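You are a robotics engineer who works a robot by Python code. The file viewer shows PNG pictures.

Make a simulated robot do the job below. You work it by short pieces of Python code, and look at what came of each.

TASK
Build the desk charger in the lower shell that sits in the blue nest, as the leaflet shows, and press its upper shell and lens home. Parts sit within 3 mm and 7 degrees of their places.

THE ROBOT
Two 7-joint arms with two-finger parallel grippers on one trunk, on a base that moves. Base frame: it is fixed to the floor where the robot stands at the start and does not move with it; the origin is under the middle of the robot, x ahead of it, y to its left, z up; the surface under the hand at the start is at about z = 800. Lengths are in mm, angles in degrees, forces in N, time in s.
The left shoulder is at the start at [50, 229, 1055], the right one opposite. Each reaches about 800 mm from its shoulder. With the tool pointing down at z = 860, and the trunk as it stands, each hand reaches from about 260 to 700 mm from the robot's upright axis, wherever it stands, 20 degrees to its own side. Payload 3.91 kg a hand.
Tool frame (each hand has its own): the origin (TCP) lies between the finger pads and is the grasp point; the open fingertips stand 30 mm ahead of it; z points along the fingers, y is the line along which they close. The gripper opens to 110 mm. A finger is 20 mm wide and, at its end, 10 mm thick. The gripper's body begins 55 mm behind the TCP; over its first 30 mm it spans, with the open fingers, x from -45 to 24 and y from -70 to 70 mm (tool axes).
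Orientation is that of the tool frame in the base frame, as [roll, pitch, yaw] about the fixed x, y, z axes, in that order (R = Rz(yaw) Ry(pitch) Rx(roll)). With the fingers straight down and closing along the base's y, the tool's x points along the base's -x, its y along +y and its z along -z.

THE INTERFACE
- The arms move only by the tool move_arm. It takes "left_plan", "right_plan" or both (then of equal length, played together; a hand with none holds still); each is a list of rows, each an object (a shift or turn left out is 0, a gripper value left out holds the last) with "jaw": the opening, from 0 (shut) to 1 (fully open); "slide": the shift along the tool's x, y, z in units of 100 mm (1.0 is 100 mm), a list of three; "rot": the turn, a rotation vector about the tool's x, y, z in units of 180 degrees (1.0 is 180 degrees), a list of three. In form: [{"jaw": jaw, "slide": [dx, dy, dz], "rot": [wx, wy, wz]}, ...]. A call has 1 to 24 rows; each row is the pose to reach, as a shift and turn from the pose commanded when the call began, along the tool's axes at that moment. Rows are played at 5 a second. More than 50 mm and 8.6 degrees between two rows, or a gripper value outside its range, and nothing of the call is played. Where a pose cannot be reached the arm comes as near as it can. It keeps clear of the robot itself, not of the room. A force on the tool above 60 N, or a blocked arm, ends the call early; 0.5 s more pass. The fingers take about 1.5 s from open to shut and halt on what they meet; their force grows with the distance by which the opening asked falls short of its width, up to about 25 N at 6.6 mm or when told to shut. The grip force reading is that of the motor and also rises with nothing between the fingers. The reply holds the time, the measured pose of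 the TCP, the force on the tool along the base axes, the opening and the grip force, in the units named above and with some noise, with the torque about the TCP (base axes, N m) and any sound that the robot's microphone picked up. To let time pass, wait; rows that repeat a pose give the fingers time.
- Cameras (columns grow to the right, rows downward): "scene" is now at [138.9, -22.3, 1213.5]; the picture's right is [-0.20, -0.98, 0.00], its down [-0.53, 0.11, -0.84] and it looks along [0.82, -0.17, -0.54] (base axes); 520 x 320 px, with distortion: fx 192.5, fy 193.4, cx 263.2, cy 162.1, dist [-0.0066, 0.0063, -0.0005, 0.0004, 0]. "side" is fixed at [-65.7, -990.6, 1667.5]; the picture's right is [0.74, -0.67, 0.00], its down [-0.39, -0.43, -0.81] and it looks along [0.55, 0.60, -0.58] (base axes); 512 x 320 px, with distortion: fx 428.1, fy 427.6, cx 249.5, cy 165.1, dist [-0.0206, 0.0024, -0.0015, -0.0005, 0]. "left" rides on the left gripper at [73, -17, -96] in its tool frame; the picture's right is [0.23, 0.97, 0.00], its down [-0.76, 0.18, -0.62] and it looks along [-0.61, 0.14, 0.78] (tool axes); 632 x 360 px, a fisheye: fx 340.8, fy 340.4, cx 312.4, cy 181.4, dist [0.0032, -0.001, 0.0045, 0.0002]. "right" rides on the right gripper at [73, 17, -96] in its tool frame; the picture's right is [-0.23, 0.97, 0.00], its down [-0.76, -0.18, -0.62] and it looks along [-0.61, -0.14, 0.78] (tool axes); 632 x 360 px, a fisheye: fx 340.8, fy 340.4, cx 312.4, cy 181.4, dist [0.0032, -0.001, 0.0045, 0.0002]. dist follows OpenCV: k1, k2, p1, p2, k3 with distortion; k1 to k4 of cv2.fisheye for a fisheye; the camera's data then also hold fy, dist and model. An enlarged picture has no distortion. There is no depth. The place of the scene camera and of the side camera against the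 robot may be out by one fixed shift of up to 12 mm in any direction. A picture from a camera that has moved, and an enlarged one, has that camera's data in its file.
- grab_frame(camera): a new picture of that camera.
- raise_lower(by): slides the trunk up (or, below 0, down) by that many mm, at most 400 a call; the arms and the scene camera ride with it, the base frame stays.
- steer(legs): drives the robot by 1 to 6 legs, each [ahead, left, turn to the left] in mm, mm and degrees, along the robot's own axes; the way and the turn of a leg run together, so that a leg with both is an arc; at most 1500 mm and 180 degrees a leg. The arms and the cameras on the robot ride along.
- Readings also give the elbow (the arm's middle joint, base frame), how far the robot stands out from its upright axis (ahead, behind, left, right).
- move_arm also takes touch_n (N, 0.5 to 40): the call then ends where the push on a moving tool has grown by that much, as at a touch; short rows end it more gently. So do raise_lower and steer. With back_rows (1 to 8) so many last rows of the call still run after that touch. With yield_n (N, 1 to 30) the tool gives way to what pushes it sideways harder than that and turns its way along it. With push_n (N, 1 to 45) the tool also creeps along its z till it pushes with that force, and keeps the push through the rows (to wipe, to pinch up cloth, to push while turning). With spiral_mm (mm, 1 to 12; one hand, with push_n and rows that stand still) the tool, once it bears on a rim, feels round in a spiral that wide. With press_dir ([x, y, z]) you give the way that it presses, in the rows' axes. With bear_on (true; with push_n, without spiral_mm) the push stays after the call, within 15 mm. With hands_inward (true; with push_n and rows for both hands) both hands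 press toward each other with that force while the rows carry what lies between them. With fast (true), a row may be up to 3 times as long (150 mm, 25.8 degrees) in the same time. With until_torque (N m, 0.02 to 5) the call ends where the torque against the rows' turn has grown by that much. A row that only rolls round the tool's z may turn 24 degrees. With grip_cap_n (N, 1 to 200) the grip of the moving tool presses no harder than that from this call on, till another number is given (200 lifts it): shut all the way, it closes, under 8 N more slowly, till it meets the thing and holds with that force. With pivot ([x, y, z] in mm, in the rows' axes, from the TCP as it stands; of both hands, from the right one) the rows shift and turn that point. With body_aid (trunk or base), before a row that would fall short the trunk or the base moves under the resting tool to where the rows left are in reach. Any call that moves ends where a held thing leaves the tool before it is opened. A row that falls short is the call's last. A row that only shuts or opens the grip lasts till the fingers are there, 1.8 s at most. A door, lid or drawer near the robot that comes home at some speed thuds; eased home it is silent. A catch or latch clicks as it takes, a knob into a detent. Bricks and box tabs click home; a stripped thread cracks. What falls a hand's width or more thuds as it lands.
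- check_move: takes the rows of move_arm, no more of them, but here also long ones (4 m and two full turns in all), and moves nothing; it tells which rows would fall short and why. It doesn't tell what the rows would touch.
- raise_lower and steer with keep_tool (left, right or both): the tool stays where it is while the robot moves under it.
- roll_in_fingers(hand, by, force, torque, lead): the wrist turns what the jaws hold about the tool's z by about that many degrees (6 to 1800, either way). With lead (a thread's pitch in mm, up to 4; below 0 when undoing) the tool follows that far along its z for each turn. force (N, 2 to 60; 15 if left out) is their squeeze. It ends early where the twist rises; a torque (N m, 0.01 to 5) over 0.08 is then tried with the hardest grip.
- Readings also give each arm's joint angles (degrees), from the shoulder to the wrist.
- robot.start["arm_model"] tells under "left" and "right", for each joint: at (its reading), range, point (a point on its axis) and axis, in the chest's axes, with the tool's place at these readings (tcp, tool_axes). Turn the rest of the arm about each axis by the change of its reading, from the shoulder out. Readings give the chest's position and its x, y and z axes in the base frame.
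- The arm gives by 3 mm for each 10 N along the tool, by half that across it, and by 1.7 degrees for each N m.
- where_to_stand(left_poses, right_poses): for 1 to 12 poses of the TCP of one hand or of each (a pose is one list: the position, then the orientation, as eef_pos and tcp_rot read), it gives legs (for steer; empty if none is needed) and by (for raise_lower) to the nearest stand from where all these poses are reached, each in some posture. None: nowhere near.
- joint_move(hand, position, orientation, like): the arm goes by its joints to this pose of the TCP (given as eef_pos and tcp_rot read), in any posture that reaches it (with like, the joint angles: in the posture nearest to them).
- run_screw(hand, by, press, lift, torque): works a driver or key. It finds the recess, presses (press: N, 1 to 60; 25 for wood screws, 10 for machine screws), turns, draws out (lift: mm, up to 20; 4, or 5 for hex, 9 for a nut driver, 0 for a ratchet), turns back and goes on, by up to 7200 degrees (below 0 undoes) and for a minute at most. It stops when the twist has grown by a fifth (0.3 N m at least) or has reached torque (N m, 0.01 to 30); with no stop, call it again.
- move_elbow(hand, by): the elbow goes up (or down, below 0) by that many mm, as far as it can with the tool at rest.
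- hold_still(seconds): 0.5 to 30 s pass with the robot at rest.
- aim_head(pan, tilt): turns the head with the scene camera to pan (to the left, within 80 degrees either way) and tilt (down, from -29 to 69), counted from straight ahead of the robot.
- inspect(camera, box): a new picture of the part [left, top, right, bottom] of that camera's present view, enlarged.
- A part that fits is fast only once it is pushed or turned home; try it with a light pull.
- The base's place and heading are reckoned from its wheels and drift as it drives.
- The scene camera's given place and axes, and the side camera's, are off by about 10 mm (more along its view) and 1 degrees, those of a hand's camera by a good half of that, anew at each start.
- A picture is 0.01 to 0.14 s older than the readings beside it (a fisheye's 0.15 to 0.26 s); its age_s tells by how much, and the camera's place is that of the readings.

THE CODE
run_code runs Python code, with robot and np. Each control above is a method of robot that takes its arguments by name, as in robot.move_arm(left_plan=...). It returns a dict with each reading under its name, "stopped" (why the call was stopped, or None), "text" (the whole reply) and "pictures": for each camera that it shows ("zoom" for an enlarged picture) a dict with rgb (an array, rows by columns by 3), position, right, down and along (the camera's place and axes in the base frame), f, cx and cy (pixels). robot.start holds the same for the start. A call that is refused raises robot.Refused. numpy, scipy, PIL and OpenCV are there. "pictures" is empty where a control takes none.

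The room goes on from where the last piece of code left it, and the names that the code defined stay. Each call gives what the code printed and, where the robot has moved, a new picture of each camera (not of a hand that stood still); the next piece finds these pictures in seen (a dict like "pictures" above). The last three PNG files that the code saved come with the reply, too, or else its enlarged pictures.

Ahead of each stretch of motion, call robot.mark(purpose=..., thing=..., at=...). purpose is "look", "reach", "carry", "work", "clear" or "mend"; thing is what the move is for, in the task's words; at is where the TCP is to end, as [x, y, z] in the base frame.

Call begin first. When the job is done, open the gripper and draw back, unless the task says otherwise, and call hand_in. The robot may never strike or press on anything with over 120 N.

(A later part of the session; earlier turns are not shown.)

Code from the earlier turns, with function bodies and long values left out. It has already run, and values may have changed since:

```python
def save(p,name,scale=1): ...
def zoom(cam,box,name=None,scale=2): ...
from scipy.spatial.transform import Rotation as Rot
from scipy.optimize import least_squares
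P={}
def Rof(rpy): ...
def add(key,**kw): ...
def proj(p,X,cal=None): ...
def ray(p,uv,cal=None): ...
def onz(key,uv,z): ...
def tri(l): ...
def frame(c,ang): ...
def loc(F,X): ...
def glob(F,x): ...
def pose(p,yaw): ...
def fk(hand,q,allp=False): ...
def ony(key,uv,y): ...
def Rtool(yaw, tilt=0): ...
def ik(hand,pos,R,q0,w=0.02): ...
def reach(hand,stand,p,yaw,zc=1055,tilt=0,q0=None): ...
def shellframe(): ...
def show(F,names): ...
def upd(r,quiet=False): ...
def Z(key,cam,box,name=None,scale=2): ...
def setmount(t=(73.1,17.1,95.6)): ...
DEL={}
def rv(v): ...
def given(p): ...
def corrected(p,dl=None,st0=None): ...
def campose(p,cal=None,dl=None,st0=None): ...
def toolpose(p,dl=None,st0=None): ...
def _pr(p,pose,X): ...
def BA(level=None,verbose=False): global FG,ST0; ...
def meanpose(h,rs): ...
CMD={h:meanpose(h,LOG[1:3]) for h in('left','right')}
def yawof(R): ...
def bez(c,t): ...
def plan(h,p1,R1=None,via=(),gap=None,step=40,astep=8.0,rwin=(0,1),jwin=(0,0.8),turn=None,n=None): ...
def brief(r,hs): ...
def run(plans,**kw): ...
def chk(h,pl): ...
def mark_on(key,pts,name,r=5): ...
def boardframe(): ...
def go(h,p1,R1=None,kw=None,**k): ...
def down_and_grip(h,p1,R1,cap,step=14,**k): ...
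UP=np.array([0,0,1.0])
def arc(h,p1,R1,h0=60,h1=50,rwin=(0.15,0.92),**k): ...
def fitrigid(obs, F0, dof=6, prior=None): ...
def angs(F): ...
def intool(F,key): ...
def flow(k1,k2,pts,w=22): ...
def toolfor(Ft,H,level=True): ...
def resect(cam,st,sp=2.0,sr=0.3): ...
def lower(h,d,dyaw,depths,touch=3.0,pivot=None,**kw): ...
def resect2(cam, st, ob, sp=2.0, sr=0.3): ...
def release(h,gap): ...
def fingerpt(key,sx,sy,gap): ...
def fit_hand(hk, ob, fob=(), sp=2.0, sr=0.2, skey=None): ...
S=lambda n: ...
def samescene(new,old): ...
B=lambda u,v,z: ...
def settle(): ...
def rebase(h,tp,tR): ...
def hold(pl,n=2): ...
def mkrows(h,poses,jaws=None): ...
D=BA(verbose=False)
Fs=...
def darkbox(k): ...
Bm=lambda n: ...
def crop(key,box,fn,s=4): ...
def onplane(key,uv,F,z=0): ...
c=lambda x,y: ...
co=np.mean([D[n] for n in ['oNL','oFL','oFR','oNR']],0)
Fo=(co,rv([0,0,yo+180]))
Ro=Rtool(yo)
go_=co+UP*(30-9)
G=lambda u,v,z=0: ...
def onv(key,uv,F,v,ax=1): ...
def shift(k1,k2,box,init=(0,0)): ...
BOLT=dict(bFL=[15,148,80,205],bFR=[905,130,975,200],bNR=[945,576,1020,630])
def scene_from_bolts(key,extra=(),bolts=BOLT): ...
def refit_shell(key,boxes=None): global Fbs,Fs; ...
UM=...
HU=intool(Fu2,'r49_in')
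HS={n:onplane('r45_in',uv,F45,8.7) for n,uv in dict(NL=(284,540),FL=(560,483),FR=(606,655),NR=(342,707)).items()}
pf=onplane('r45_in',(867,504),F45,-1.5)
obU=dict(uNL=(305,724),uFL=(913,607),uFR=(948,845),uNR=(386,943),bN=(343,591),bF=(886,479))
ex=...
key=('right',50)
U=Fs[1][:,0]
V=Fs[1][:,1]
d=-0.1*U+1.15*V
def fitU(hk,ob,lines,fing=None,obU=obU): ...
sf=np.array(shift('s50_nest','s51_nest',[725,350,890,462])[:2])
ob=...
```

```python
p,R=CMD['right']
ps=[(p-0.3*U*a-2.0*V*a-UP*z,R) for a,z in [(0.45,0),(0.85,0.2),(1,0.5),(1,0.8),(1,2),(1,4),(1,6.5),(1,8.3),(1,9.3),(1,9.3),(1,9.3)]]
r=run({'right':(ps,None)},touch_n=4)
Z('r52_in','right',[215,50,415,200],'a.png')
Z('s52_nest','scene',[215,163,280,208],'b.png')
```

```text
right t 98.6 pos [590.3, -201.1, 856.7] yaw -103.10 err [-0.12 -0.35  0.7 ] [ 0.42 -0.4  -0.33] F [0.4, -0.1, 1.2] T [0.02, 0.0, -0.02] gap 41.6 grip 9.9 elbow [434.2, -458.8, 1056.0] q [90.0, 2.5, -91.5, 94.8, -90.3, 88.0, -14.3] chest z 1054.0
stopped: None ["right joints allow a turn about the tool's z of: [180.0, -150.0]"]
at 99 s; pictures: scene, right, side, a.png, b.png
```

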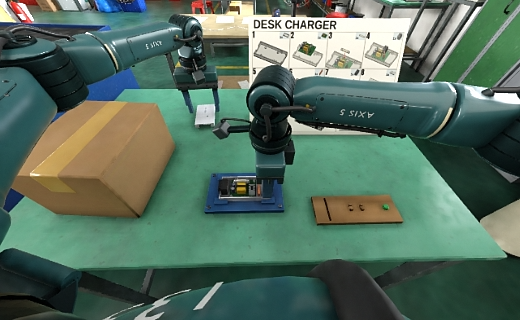

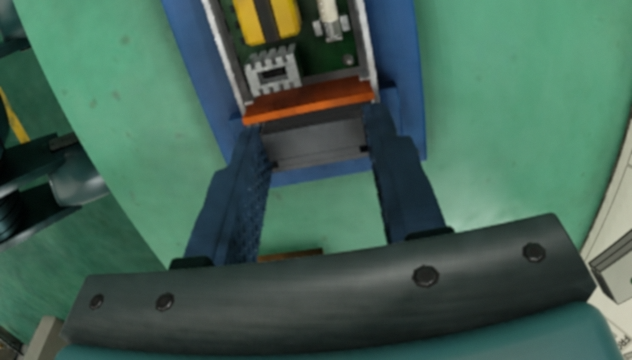

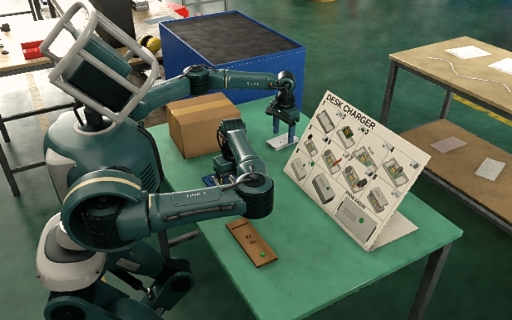

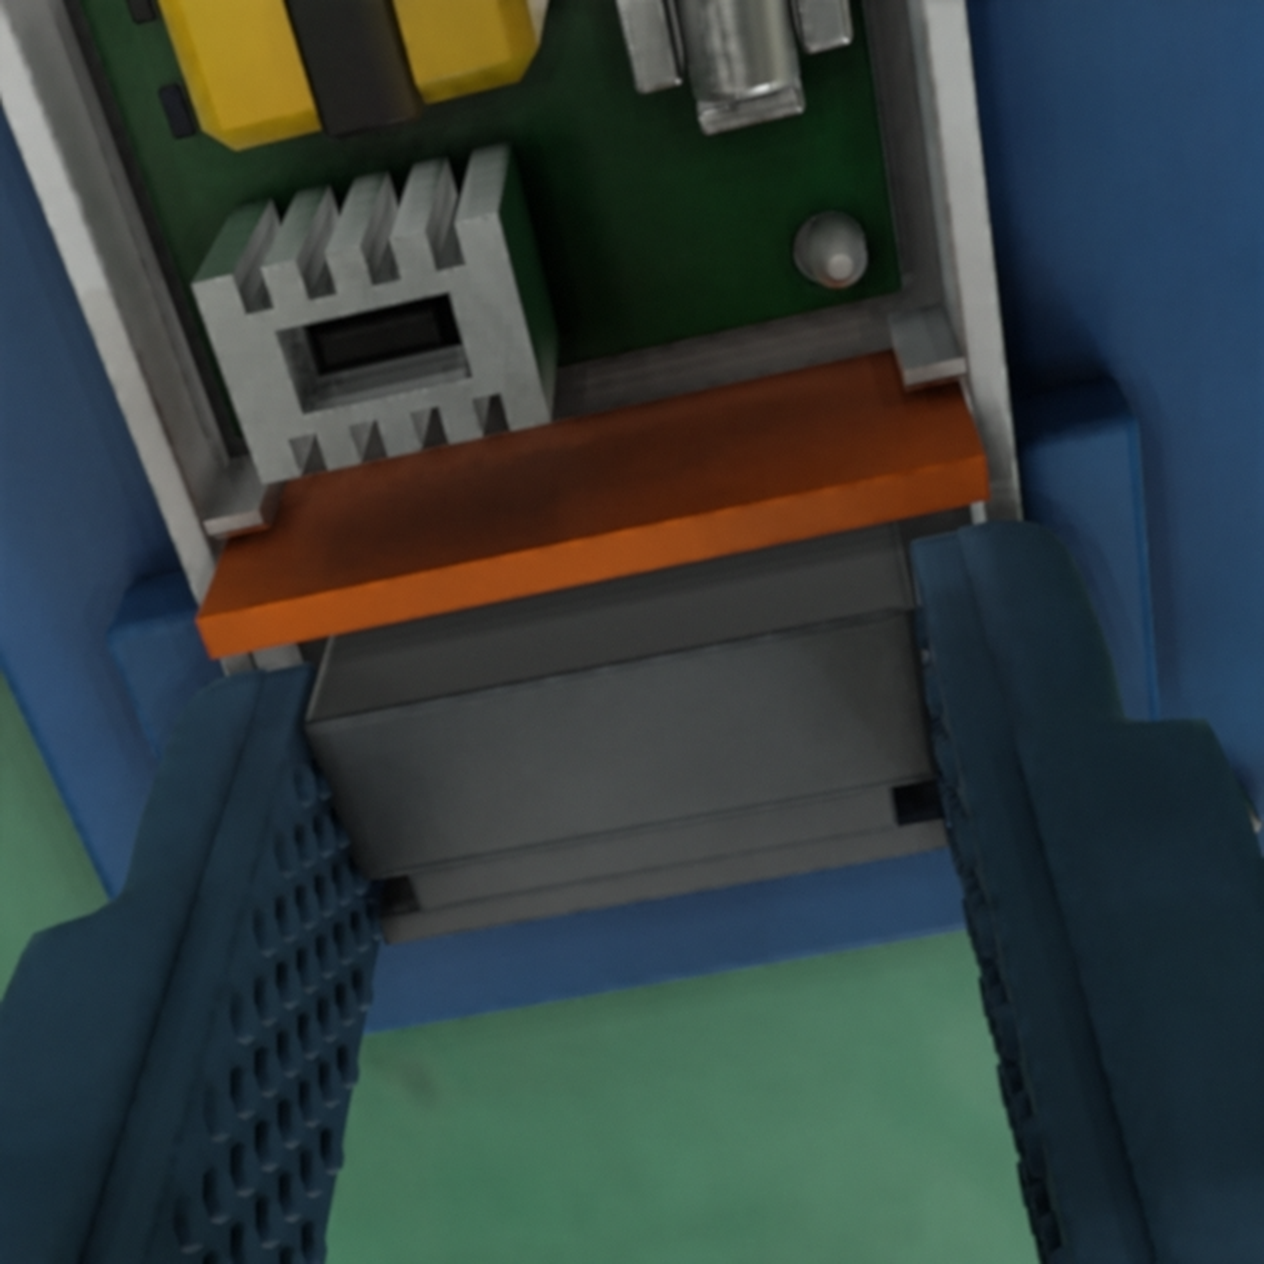

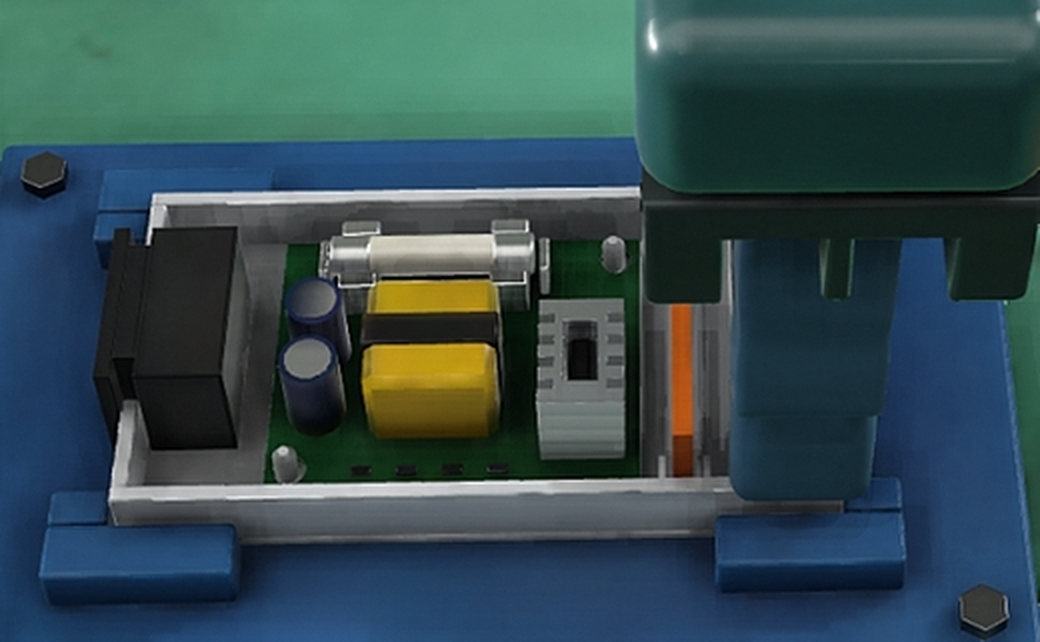

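```python
samescene('s52_nest','s50_nest')
for n,b in dict(bolt=BOLT['bNR'],sNL=[100,470,150,510],hs=[535,296,630,400],fing=[725,400,890,455]).items(): print(n,np.round(shift('s50_nest','s52_nest',b),2) if n!='fing' else '')
ob=[(G(28.2,22.4),(908,390)),(G(28.2,-22.4),(266,525)),(G(28.2,26.45),(965,376)),(G(28.2,-26.45),(209,537)),(G(*pf),(839,266))]+[(G(*HS[n]),uv) for n,uv in dict(NL=(193,285),FL=(497,213),FR=(551,424),NR=(263,485)).items()]
def fitU2(hk,ob,lines,fing):
    key=('right',P[hk]['st'])
    def f(x):
        DEL[key]=x; tp,tR=toolpose(P[hk])
        r=[(proj(P[hk],X)-np.array(uv))/2 for X,uv in ob]
        r.append(np.array([onplane(hk,uv,Fs,0)[1]-v for uv,v in lines])/0.15)
        r.append((proj(P[fing[0]],tp+tR@np.array([0,-41.6/2-10,30]))-np.array(fing[1]))/1.5)
        return np.concatenate(r+[x[:3]/2.5,x[3:]/0.2])
    s=least_squares(f,np.zeros(6)); f(s.x); print(s.x,np.round(s.fun,1)); return toolpose(P[hk])
tp,tR=fitU2('r52_in',ob,[((1022,518),28.9),((225,674),-28.9),((965,10),28.9),((2,105),-28.9)],('s52_nest',(800.5,500.3)))
print('tcp',loc(Fs,tp),'block top',loc(Fs,tp+tR@np.array([0.09,-0.03,20.85])))
```

```text
bolt [ 0.28 -0.28  0.98]
sNL [-0.17  0.27  0.99]
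hs [-0.03  1.18  0.99]
fing 
[-0.56 -0.18 -0.29  0.2  -0.12  0.18] [-0.8 -1.5 -0.9 -0.2  1.4 -1.1  0.1 -0.3 -0.4  0.5  0.   0.7 -0.3  2.5 -0.4  0.  -0.8  0.3 -0.1 -1.  -0.  -1.3  1.5  0.3 -0.2 -0.1 -0.1  1.  -0.6  0.9]
tcp [48.77 -0.64 30.76] block top [48.4  -0.61  9.91]
at 99 s; pictures: none, as the robot has not moved
```

```python
p,R=CMD['right']
robot.mark(purpose='clear',thing='USB block',at=(p+UP*19).tolist())
r=run({'right':([(p+UP*0.3,R),(p+UP*7,R),(p+UP*19,R)],[49/110,None,None])})
rebase('right',np.array(r['right_eef_pos']),R)
Rl=Rtool(-103.2); gl=D['lens']+UP*(30-4.7); hl=gl+UP*13
pl=arc('right',hl,Rl,h0=25,h1=45,gap=22,step=40,jwin=(0.15,0.8))
for p,R in pl[0]: print(p,round(yawof(R),1))
robot.mark(purpose='reach',thing='lens',at=gl.tolist())
r=run({'right':hold(pl,2)})
Z('s54_nest','scene',[215,163,280,208],'a.png')
Z('d54_nest','side',[195,165,260,212],'b.png')
Z('r54_in','right',[215,50,415,200],'c.png')
```

```text
right t 99.9 pos [590.0, -202.2, 875.3] yaw -102.60 err [-0.42 -1.45  0.3 ] [ 0.4  -0.5   0.17] F [0.3, 0.7, 0.5] T [0.01, -0.01, 0.03] gap 48.4 grip 0.1 elbow [430.5, -459.5, 1064.7] q [91.7, 2.7, -89.8, 95.0, -88.5, 89.6, -14.9] chest z 1054.0
stopped: None ["right joints allow a turn about the tool's z of: [190.0, -150.0]"]
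[ 583.68 -216.23  884.56] -102.8
[ 572.5  -241.09  888.91] -102.8
[ 558.63 -271.89  890.96] -102.9
[ 543.21 -306.16  890.97] -102.9
[ 527.3  -341.5   888.93] -103.0
[ 511.98 -375.54  884.66] -103.1
[ 498.38 -405.76  877.85] -103.1
[ 487.89 -429.07  867.62] -103.2
[ 483.5  -438.82  853.  ] -103.2
right t 102.2 pos [484.1, -436.6, 852.9] yaw -103.10 err [ 0.6   2.22 -0.1 ] [ 0.22 -0.36  0.1 ] F [0.5, -0.5, 0.2] T [-0.01, -0.04, 0.01] gap 22.6 grip 0.0 elbow [240.0, -613.7, 1043.7] q [87.5, 49.6, -89.5, 118.4, -92.1, 89.1, -37.9] chest z 1054.0
stopped: None ["right joints allow a turn about the tool's z of: [210.0, -130.0]"]
at 102 s; pictures: scene, right, side, a.png, b.png, c.png
```

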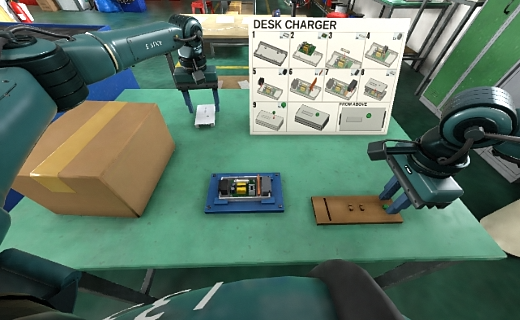

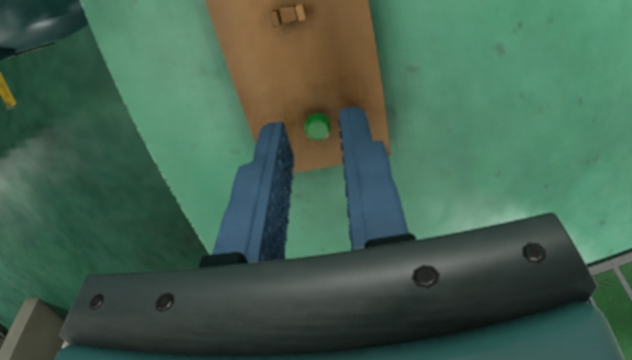

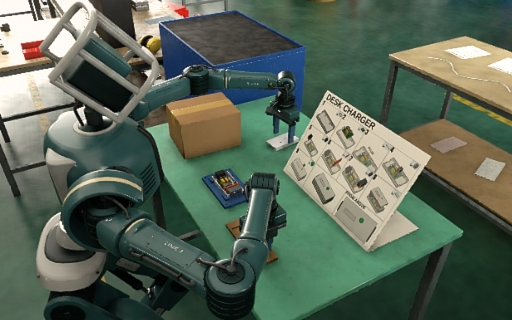

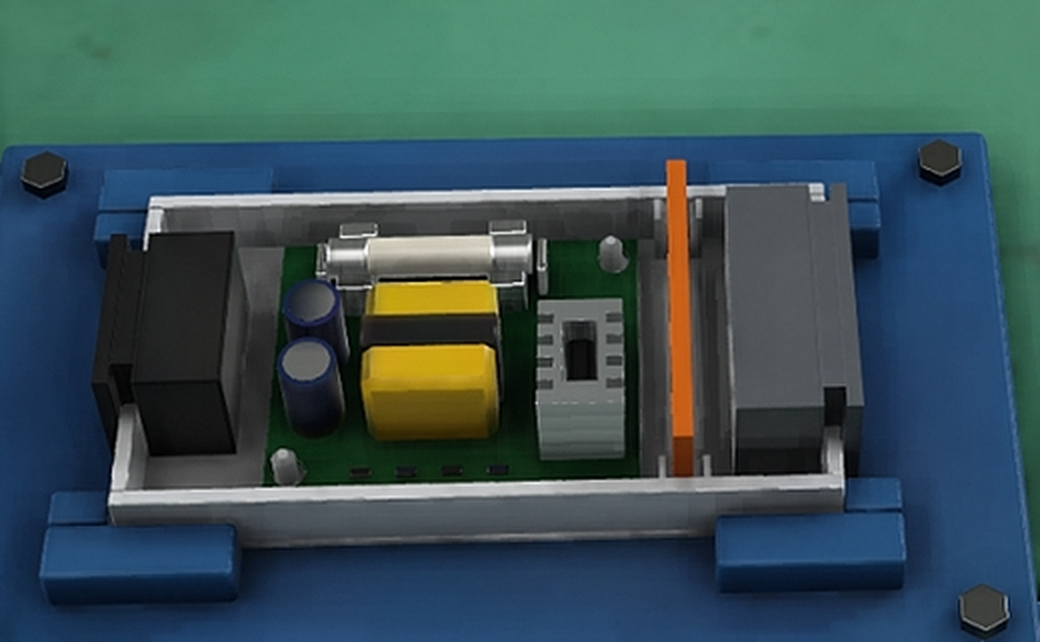

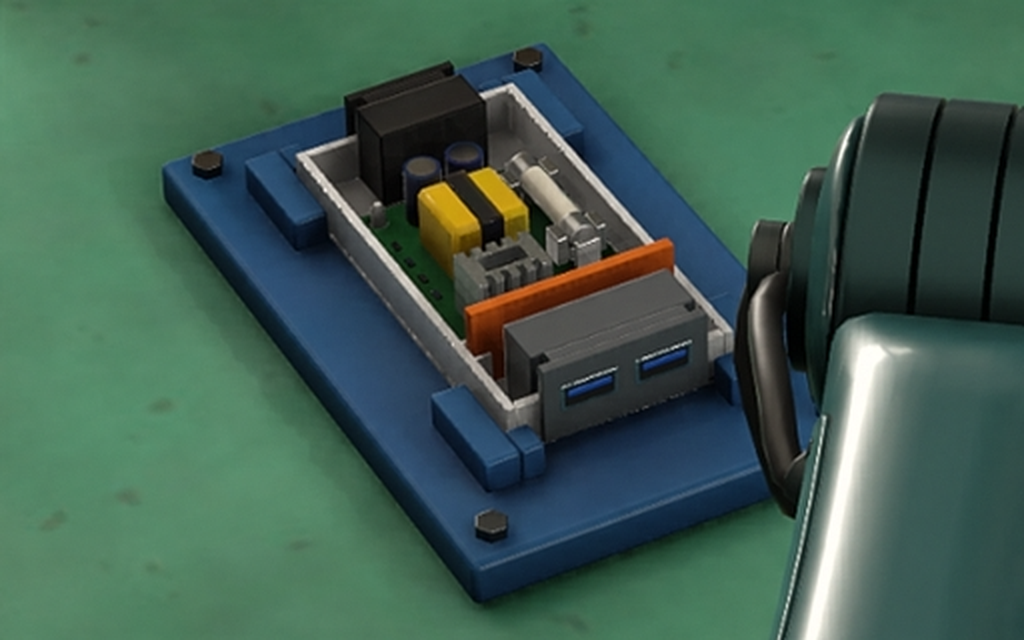

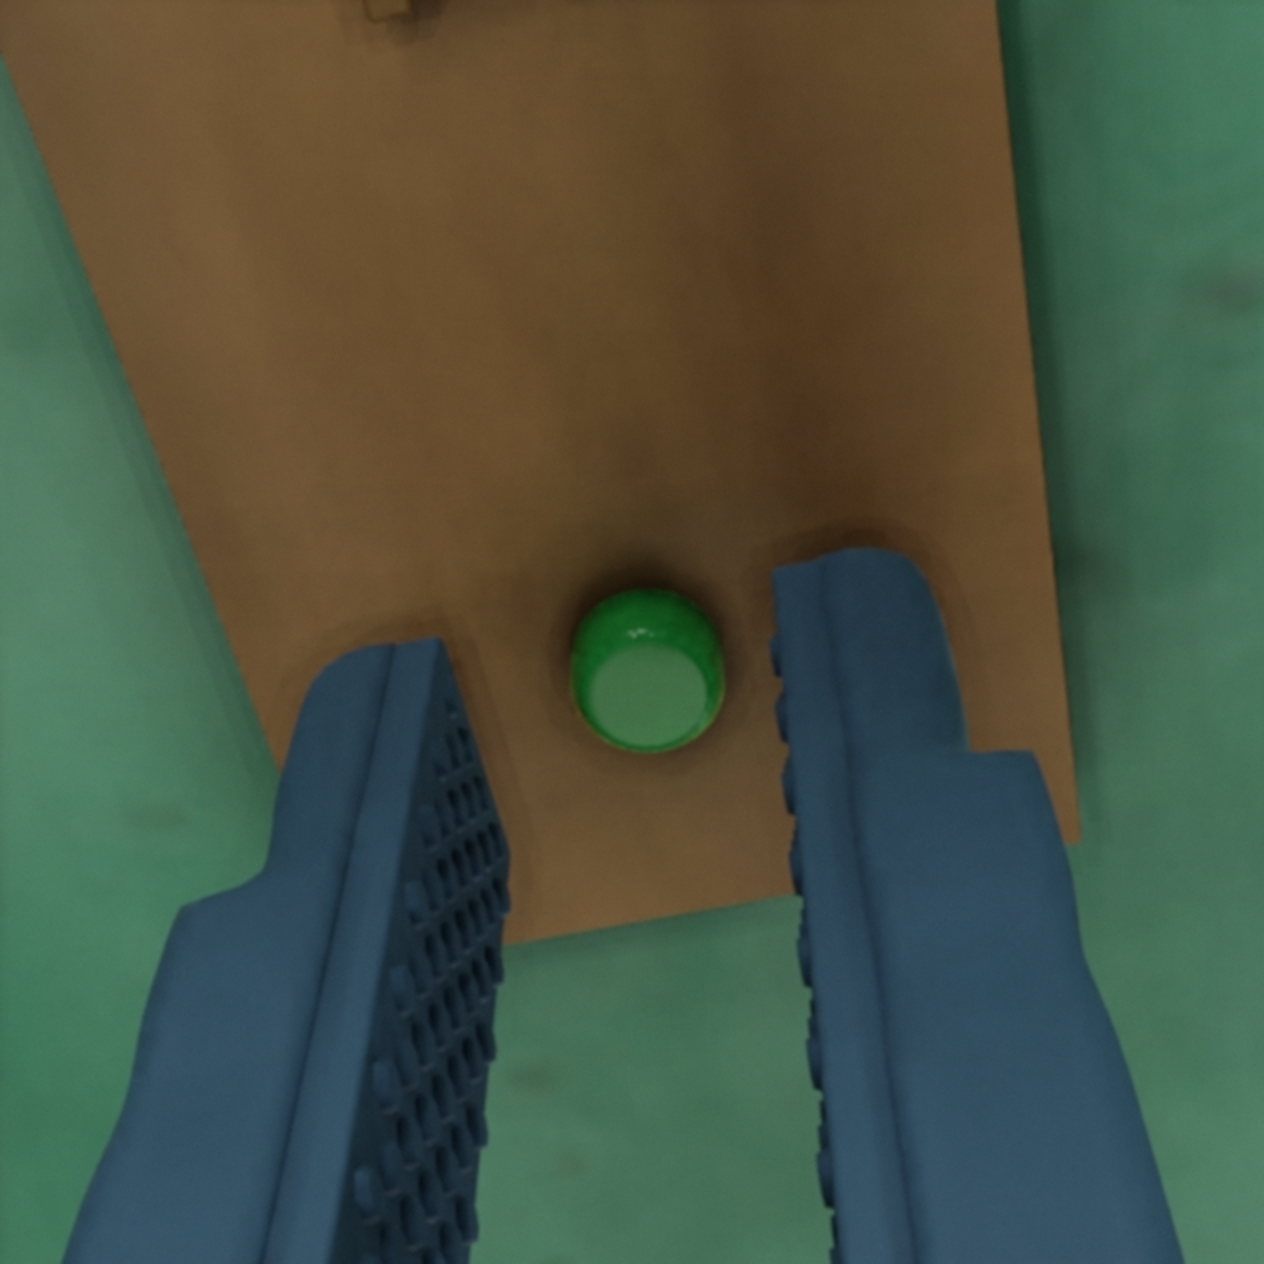

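```python
scene_from_bolts('s54_nest')
refit_shell('s54_nest',dict(sNR=[810,470,860,530],sFL=[140,185,200,225],sNL=[100,470,150,510]))
resect2('side',54,[('d54_nest',D['bNL'],(207,161)),('d54_nest',D['bFL'],(528,57)),('d54_nest',D['bNR'],(491,523)),('d54_nest',S('sNL'),(297,156)),('d54_nest',S('sFL'),(511,84)),('d54_nest',S('sNR'),(507,408))],2,0.1)
def tri2(obs):
    A=np.zeros((3,3)); b=np.zeros(3)
    for k,uv in obs:
        o,d=ray(P[k],uv); M=np.eye(3)-np.outer(d,d); A+=M; b+=M@o
    return np.linalg.solve(A,b)
for n,(a,b) in dict(iInF=((233,232),(485,102)),iInN=((219,378),(380,138)),iFlF=((112,235),(447,62)),iFlN=((91,382),(343,97)),uInF=((724,186),(665,269)),uInN=((736,409),(503,323)),uFlF=((846,184),(707,312)),uFlN=((863,406),(541,370)),wFL=((666,160),(666,238)),wNL=((673,436),(466,306))).items():
    print(n,loc(Fs,tri2([('s54_nest',a),('d54_nest',b)])), onplane('s54_nest',a,Fs,9.6))
Z('l54_all','left',[180,0,460,220],'a.png')
Z('s54_up','scene',[175,92,240,135],'b.png')
Z('d54_far','side',[255,122,305,160],'c.png')
```

```text
resect scene 54 [-0.12  0.01 -0.07 -0.01  0.   -0.02] res [ 0.  -0.  -0.  -0.1 -0.   0.1]
fit res [-0.4 -0.2  0.4 -0.1  0.1  0.3]
shell moved [ 0.1  -0.43  0.  ] [   0.      0.   -102.86]
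resect side 54 [0. 0. 0. 0. 0. 0.] res [ 0.6 -1.  -0.  -0.4  0.2 -1.9 -1.8 -1.   0.3 -0.8 -1.6  2.8]
iInF [-39.    13.96   9.97] [-39.05  14.13   9.6 ]
iInN [-38.56 -13.72  10.06] [-38.68 -13.23   9.6 ]
iFlF [-57.68  13.36  10.27] [-57.88  14.01   9.6 ]
iFlN [-57.53 -14.14  10.13] [-57.72 -13.46   9.6 ]
uInF [38.15 21.06  9.82] [38.14 21.39  9.6 ]
uInN [ 38.66 -20.95  10.55] [ 38.71 -20.74   9.6 ]
uFlF [57.54 21.12 10.3 ] [57.62 21.32  9.6 ]
uFlN [ 57.61 -21.01  10.48] [ 57.7 -20.7   9.6]
wFL [28.98 26.17 10.49] [28.98 26.9   9.6 ]
wNL [ 29.21 -25.52  10.69] [ 29.24 -25.23   9.6 ]
at 102 s; pictures: a.png, b.png, c.png
```

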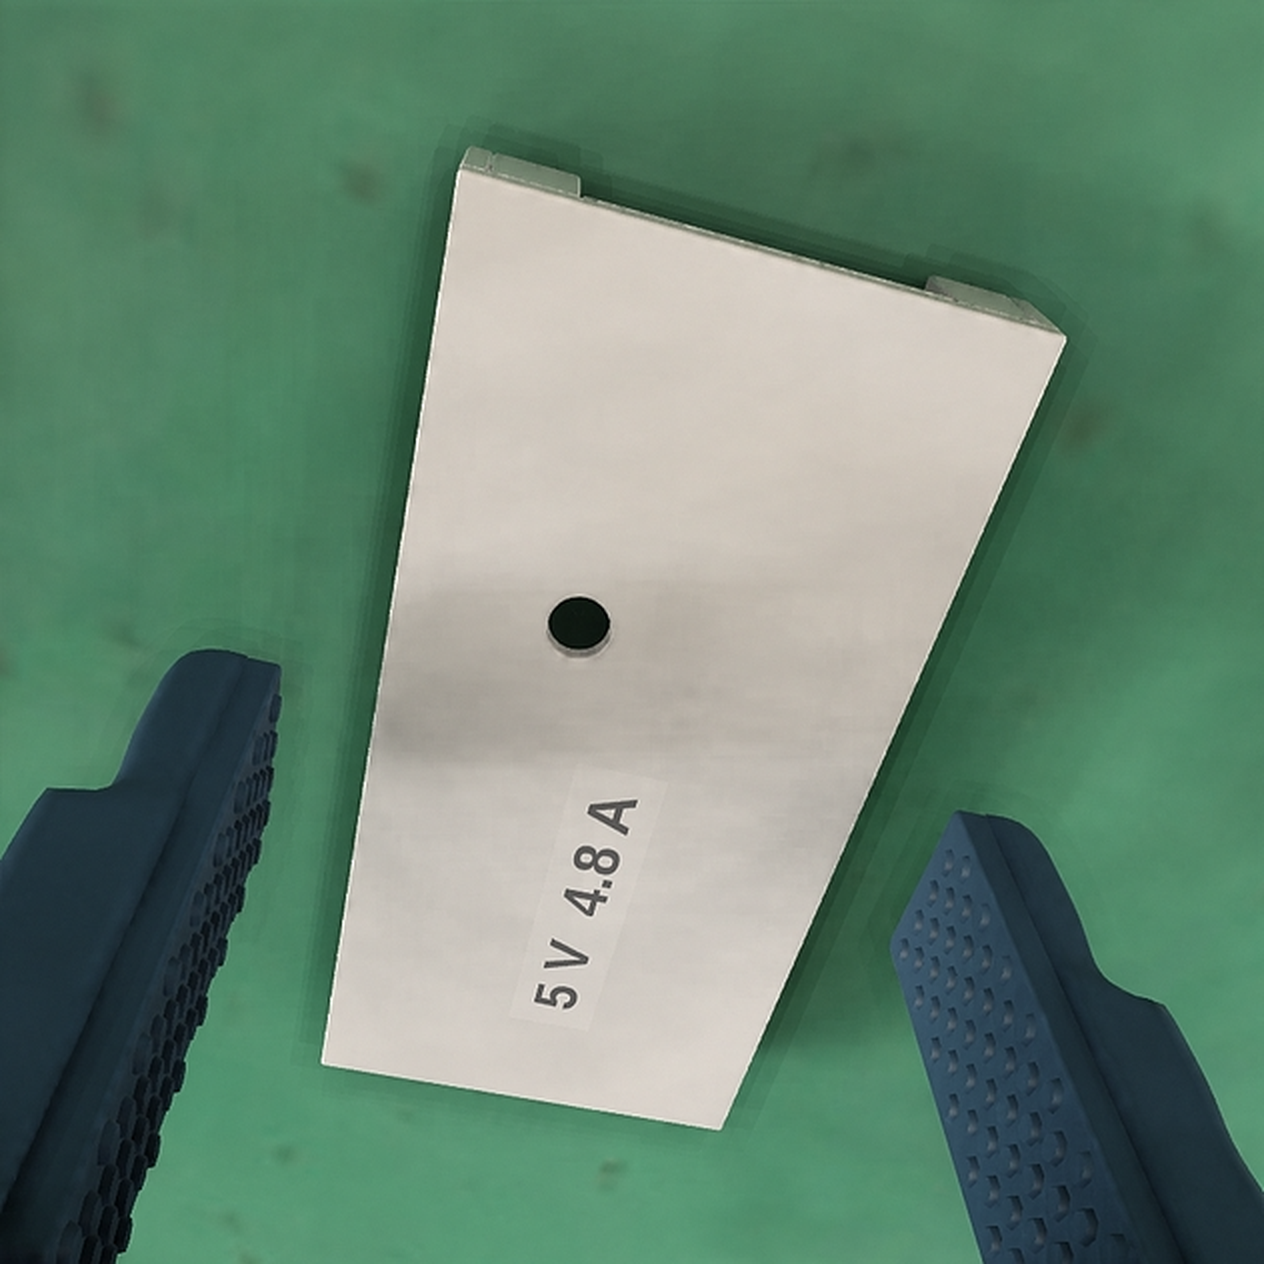

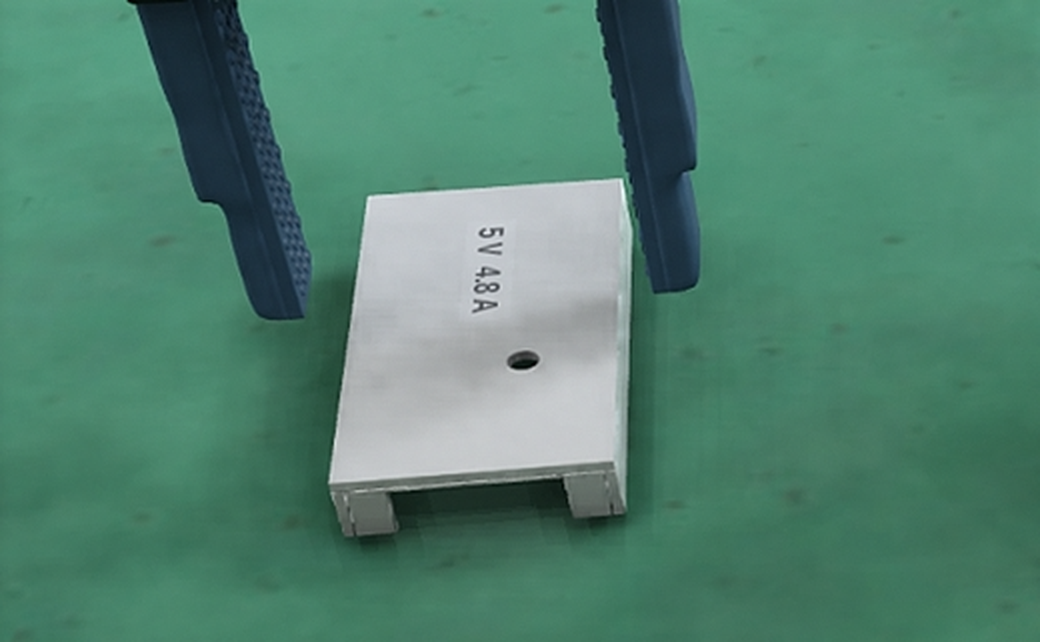

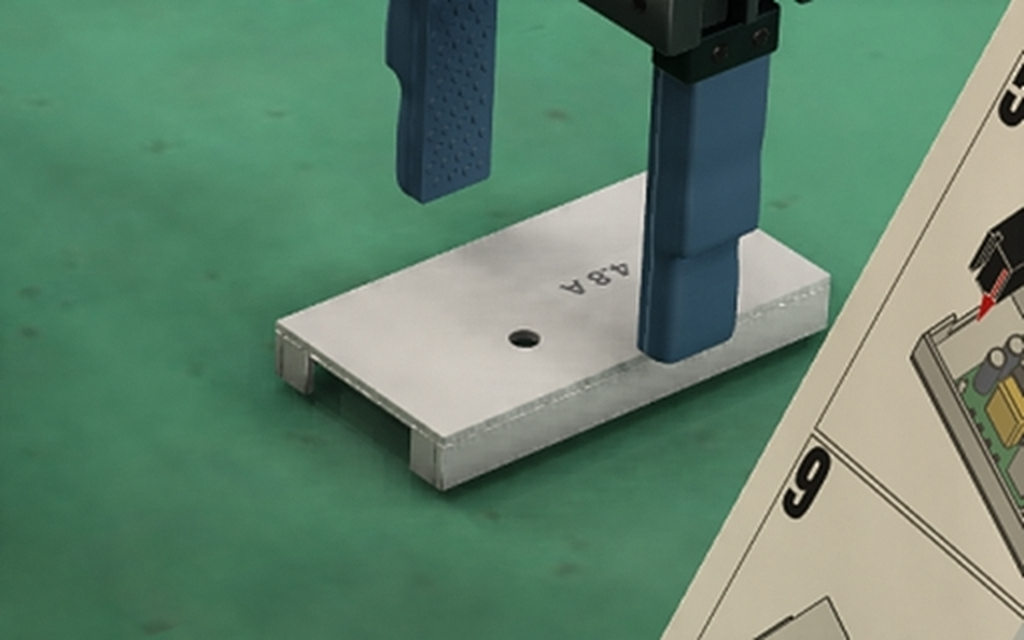

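```python
OM=dict(oNR=[54.95,28.95,0],oNL=[54.95,-28.95,0],oFL=[-54.95,-28.95,0],oFR=[-54.95,28.95,0],oH=[15.95,9.0,0])
for n in OM: print(n,proj(P['s54_up'],glob(Fo,OM[n])),proj(P['d54_far'],glob(Fo,OM[n])))
obO=dict(oNR=(459,169),oNL=(1067,339),oFL=(722,1130),oFR=(321,1063),oH=(579,627))
tp,tR=fit_hand('l54_all',[('l54_all',glob(Fo,OM[n]),uv) for n,uv in obO.items()],[('d54_far',1,1,71.8,(423,204)),('d54_far',-1,1,71.8,(490,177))],sp=2.5,sr=0.25)
print(tp,CMD['left'][0],angs((tp,tR)),yawof(tR),tR.T@(co-tp))
print('wall bottom',onv('d54_far',(444,490),Fo,28.95),onv('d54_far',(828,327),Fo,28.95),onv('s54_up',(627,513),Fo,54.95,0),onv('s54_up',(345,536),Fo,54.95,0),onv('l54_all',(470,146),Fo,54.95,0))
print('top',onv('d54_far',(444,437),Fo,28.95),onv('d54_far',(829,275),Fo,28.95),onv('s54_up',(614,461),Fo,54.95,0),onv('s54_up',(329,484),Fo,54.95,0))
print('notch',onv('s54_up',(389,491),Fo,54.95,0),onv('s54_up',(563,477),Fo,54.95,0))
print('hole',onplane('l54_all',(547,625),Fo),onplane('l54_all',(611,630),Fo),onplane('l54_all',(582,596),Fo),onplane('l54_all',(576,658),Fo))
tpL,tRL=tp,tR
crop('s54_up',(320,440,640,550),'a.png',4)
```

```text
oNR [613.55 460.15] [444.25 437.68]
oNL [328.13 483.39] [276.2  320.77]
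oFL [367.1  196.22] [660.   165.76]
oFR [621.32 178.26] [831.66 275.04]
oH [522.92 359.86] [525.45 338.74]
hand ('left', 54) [ 0.03 -0.52  0.46 -0.1   0.   -0.09] res [ 0.3  0.   0.2 -0.8 -1.  -0.1  0.4  0.2  0.1  0.8 -0.5 -0.2 -0.3 -0.2]
[924.41 -85.29 856.76] [924.58 -83.63 855.33] [179.99   0.06 173.99] -6.011099722869935 [ 0.05  1.66 40.43]
wall bottom [ 54.43  28.95 -13.56] [-55.05  28.95 -13.55] [ 54.95  29.36 -13.69] [ 54.95 -28.82 -13.55] [ 54.95  28.95 -14.12]
top [55.03 28.95  0.2 ] [-54.14  28.95   0.31] [54.95 29.   -0.22] [ 54.95 -28.82  -0.17]
notch [ 54.95 -17.42  -3.12] [54.95 18.01 -3.18]
hole [15.49 12.45  0.  ] [16.55  5.6   0.  ] [19.55  9.54  0.  ] [12.48  8.53  0.  ]
at 102 s; pictures: a.png
```

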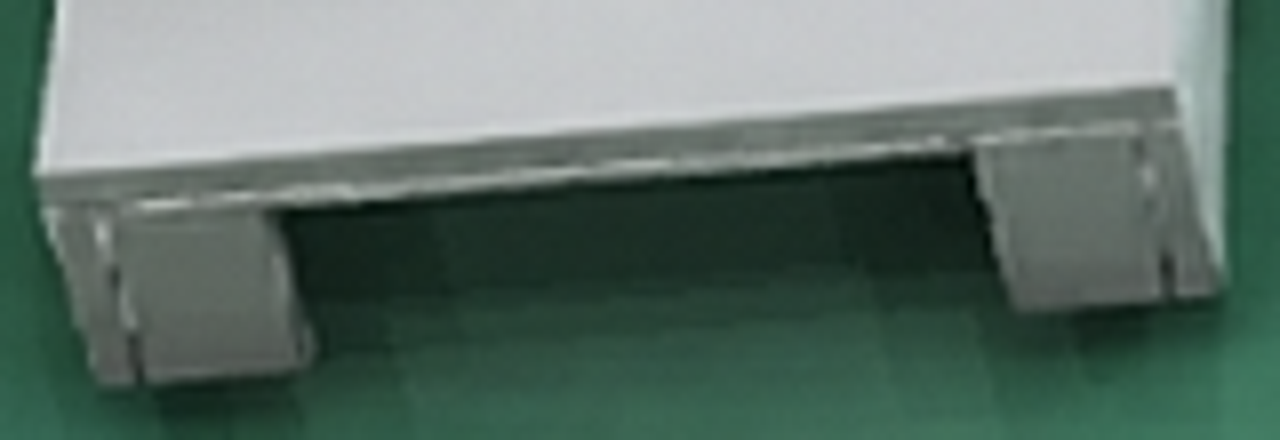

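```python
rebase('left',tpL,tRL)
robot.mark(purpose='reach',thing='upper shell',at=go_.tolist())
r=down_and_grip('left',go_,Ro,12,step=10)
p,R=CMD['left']
robot.mark(purpose='carry',thing='upper shell',at=G(0,0,13.5+21).tolist())
r=run({'left':([(p+UP*3,R),(p+UP*9,R),(p+UP*9,R),(p+UP*9,R)],None)})
Z('l56_all','left',[160,0,480,240],'a.png')
Z('s56_up','scene',[175,92,240,135],'b.png')
Z('d56_far','side',[255,122,305,160],'c.png')
```

```text
left t 104.3 pos [923.1, -83.9, 838.6] yaw -6.20 err [-1.48 -0.27  1.27] [ 0.09 -0.11 -0.23] F [0.7, 0.6, -0.3] T [0.0, -0.04, -0.03] gap 57.7 grip 12.2 elbow [699.0, 113.4, 1046.9] q [88.5, 38.4, -92.9, 53.6, -88.8, 86.3, -141.1] chest z 1054.0
stopped: None ["left joints allow a turn about the tool's z of: [30.0, -310.0]"]
left t 105.2 pos [923.7, -83.8, 845.8] yaw -6.20 err [-0.88 -0.17 -0.53] [ 0.1  -0.01 -0.23] F [0.6, 0.5, -0.2] T [0.02, 0.0, -0.02] gap 57.7 grip 11.8 elbow [695.4, 113.0, 1047.9] q [89.3, 38.5, -92.7, 53.8, -88.7, 87.3, -141.0] chest z 1054.0
stopped: None ["left joints allow a turn about the tool's z of: [30.0, -310.0]"]
at 105 s; pictures: scene, left, side, a.png, b.png, c.png
```

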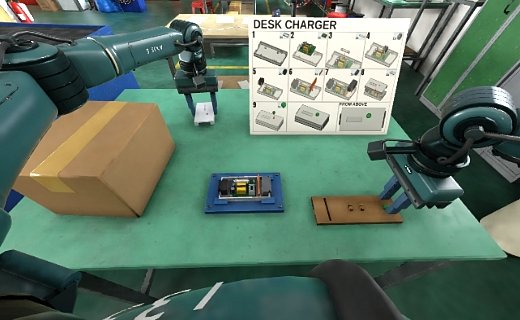

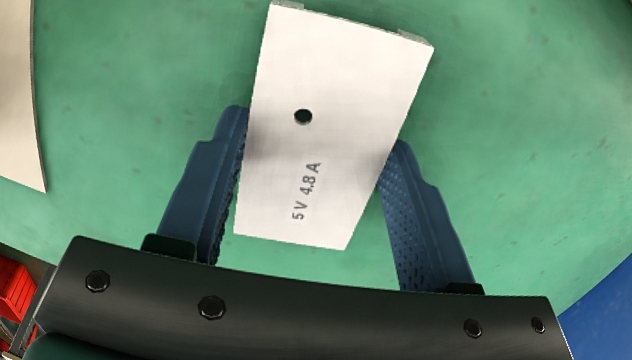

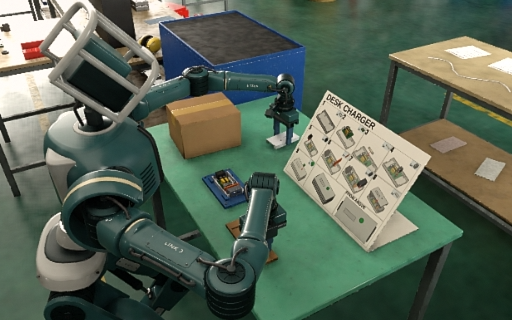

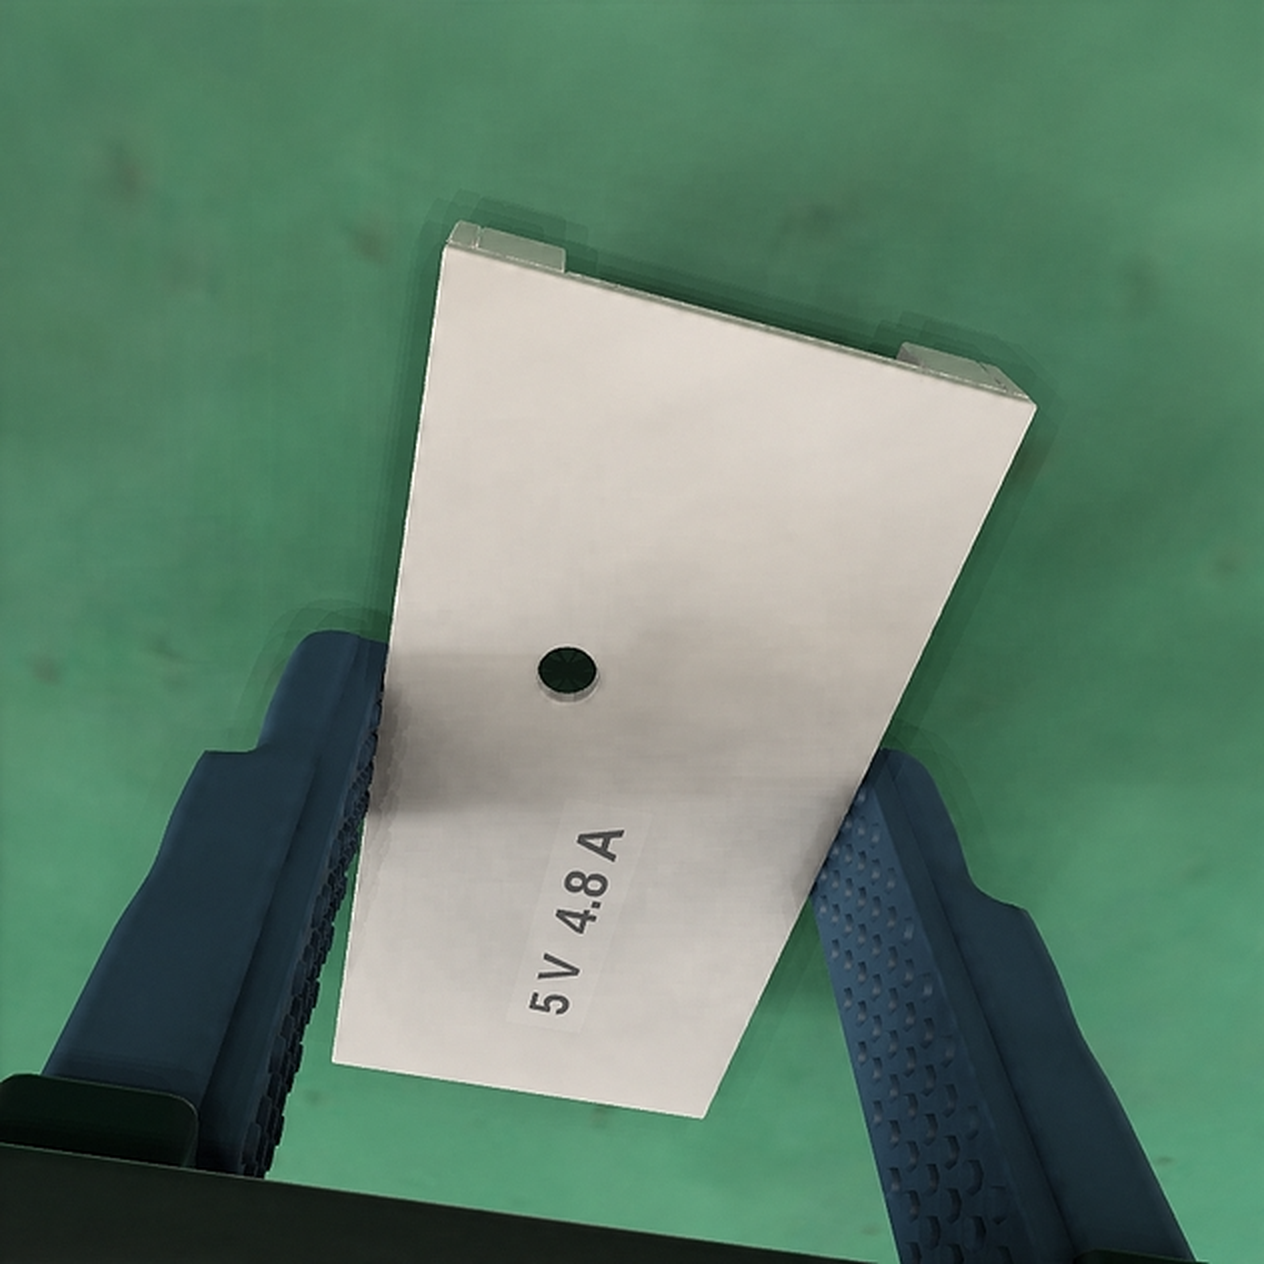

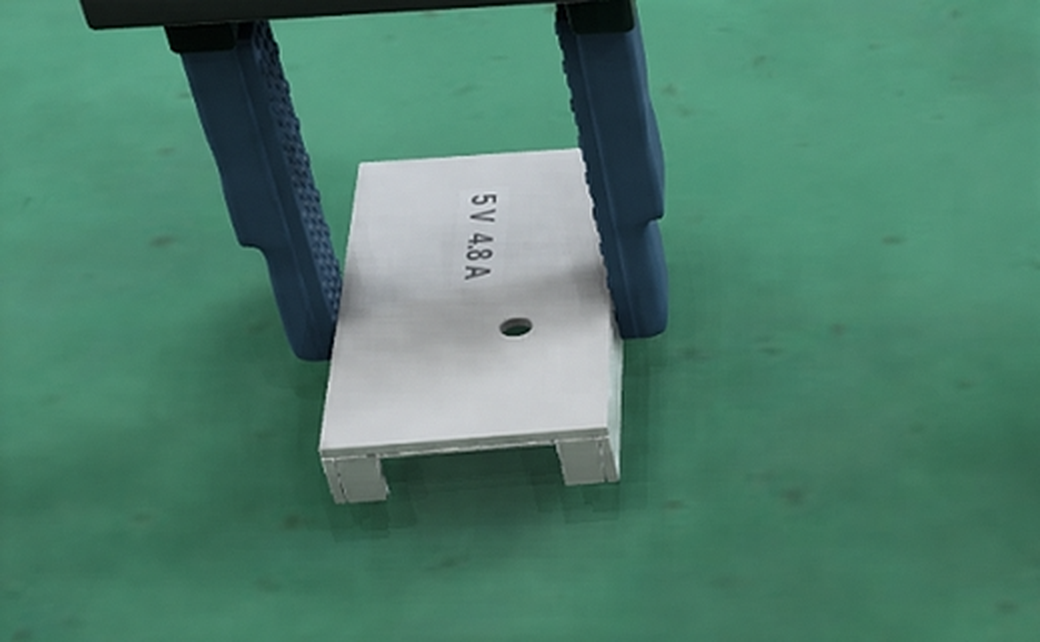

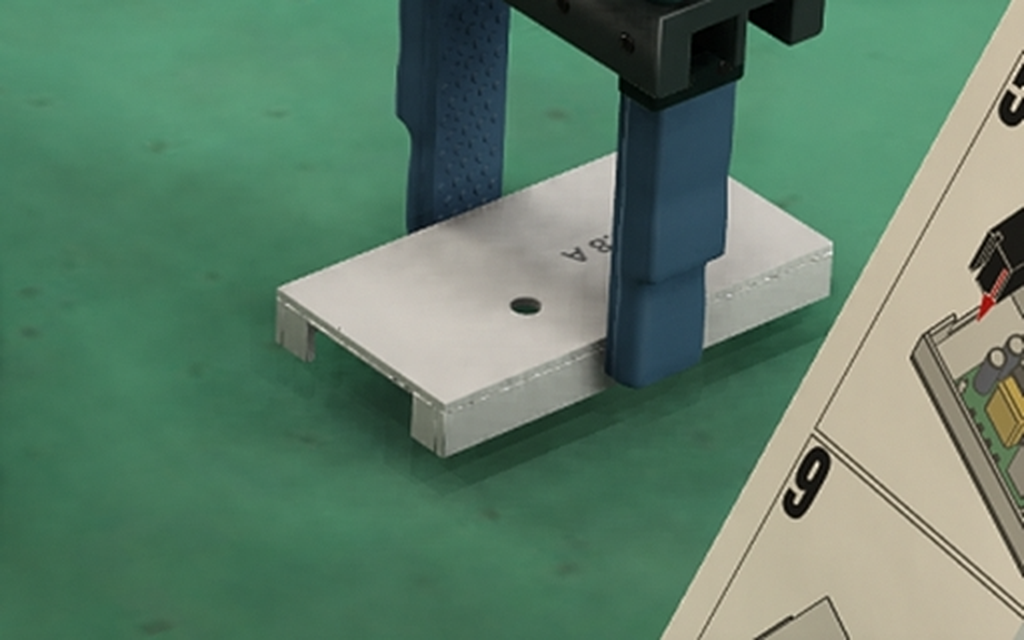

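```python
obO=dict(oNR=(444,246),oNL=(1037,406),oFL=(705,1118),oFR=(332,1061),oH=(568,674))
tp,tR=toolpose(P['l56_all'])
Fo2=fitrigid([('l56_all',OM[n],uv) for n,uv in obO.items()],(tp-UP*21,Fo[1]),6,prior=[10,10,10,1,1,2])
HO=intool(Fo2,'l56_all'); print(HO[0],np.degrees(Rot.from_matrix(HO[1]@np.diag([1,-1,-1])).as_rotvec()),angs(Fo2))
samescene('s56_up','s54_nest')
Fo3=fitrigid([('s56_up',OM[n],uv) for n,uv in dict(oNR=(607,427),oNL=(320,451),oFL=(360,164),oH=(516,327)).items()]+[('d56_far',OM[n],uv) for n,uv in dict(oNR=(445,404),oNL=(278,288),oFR=(833,241),oH=(526,306)).items()],Fo2,6)
print(Fo3[0],Fo2[0],angs(Fo3))
Ft=(G(0,0,28.7),Fs[1]); pt,Rt=toolfor(Ft,HO); print(pt,yawof(Rt))
p0=CMD['left'][0]
pl=plan('left',pt+UP*7,Rt,via=[p0+np.array([-5,0,55]),np.array([790,-70,915]),pt+UP*45,pt+UP*40],rwin=(0.1,0.9),step=40)
pl=(pl[0]+[(pt+UP*2.5,Rt),(pt,Rt)],None)
for p,R in pl[0]: print(p,loc(Fs,p)-[0,0,21+17],round(yawof(R),1))
chk('left',pl)
```

```text
fit res [ 0.5 -0.   0.1 -0.7 -1.1  0.1  0.9  0.1 -0.8  0.7]
[-0.93 -0.1  21.65] [-0.07  0.05 -0.13] [ -0.19  -0.08 174.1 ]
fit res [ 0.4 -0.6 -0.9 -0.2 -0.5 -0.3  0.2 -0.5 -0.   0.3 -1.6  1.1  0.9  0.7  0.5 -0.1]
[924.15 -83.9  825.01] [923.99 -83.53 824.35] [  0.34   0.09 173.99]
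[ 600.81 -154.68  875.66] 77.0021600534371
[918.81 -83.37 861.33] [-139.39  294.03   -1.98] -6.0
[901.91 -83.39 875.8 ] [-135.6   277.57   12.49] -0.4
[876.96 -84.89 886.93] [-128.58  253.58   23.62] 7.6
[847.01 -88.25 895.36] [-118.64  225.13   32.05] 15.6
[813.94 -93.47 901.76] [-106.19  194.04   38.45] 23.5
[ 779.17 -100.34  906.56] [-91.75 161.68  43.25] 31.5
[ 743.96 -108.58  909.97] [-75.88 129.19  46.66] 39.5
[ 709.46 -117.79  912.09] [-59.22  97.61  48.78] 47.5
[ 676.8  -127.53  912.87] [-42.45  67.93  49.56] 55.5
[ 647.07 -137.3   912.02] [-26.31  41.12  48.71] 63.4
[ 621.5  -146.48  908.6 ] [-11.67  18.24  45.28] 71.4
[ 603.46 -153.56  898.43] [-0.75  2.23 35.11] 77.0
[ 600.81 -154.68  882.66] [ 0.93 -0.1  19.35] 77.0
[ 600.81 -154.68  878.16] [ 0.93 -0.1  14.85] 77.0
[ 600.81 -154.68  875.66] [ 0.93 -0.1  12.35] 77.0
every row is in reach
at 105 s; pictures: scene, side
```

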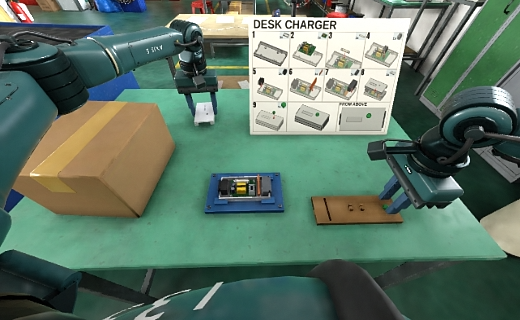

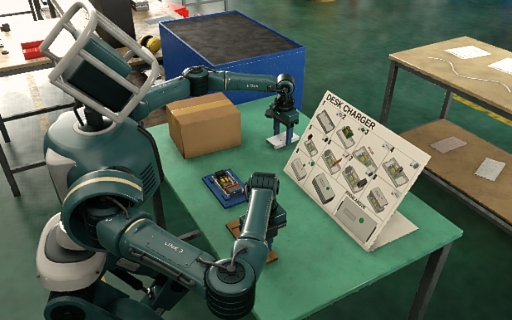

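```python
r=run({'left':hold(pl,3)})
Z('l57_all','left',[160,0,480,240],'a.png')
Z('s57_nest','scene',[215,163,280,208],'b.png')
Z('d57_nest','side',[195,165,260,212],'c.png')
```

```text
left t 108.9 pos [600.0, -156.2, 873.9] yaw 76.70 err [-0.81 -1.52 -1.76] [ 0.24  0.15 -0.3 ] F [0.2, 0.2, -0.5] T [-0.01, 0.04, 0.02] gap 57.7 grip 12.3 elbow [695.8, 127.8, 1073.7] q [94.7, 41.3, -93.4, 123.7, -87.0, 88.0, 8.9] chest z 1055.7
stopped: None ["left joints allow a turn about the tool's z of: [180.0, -160.0]"]
at 109 s; pictures: scene, left, side, a.png, b.png, c.png
```

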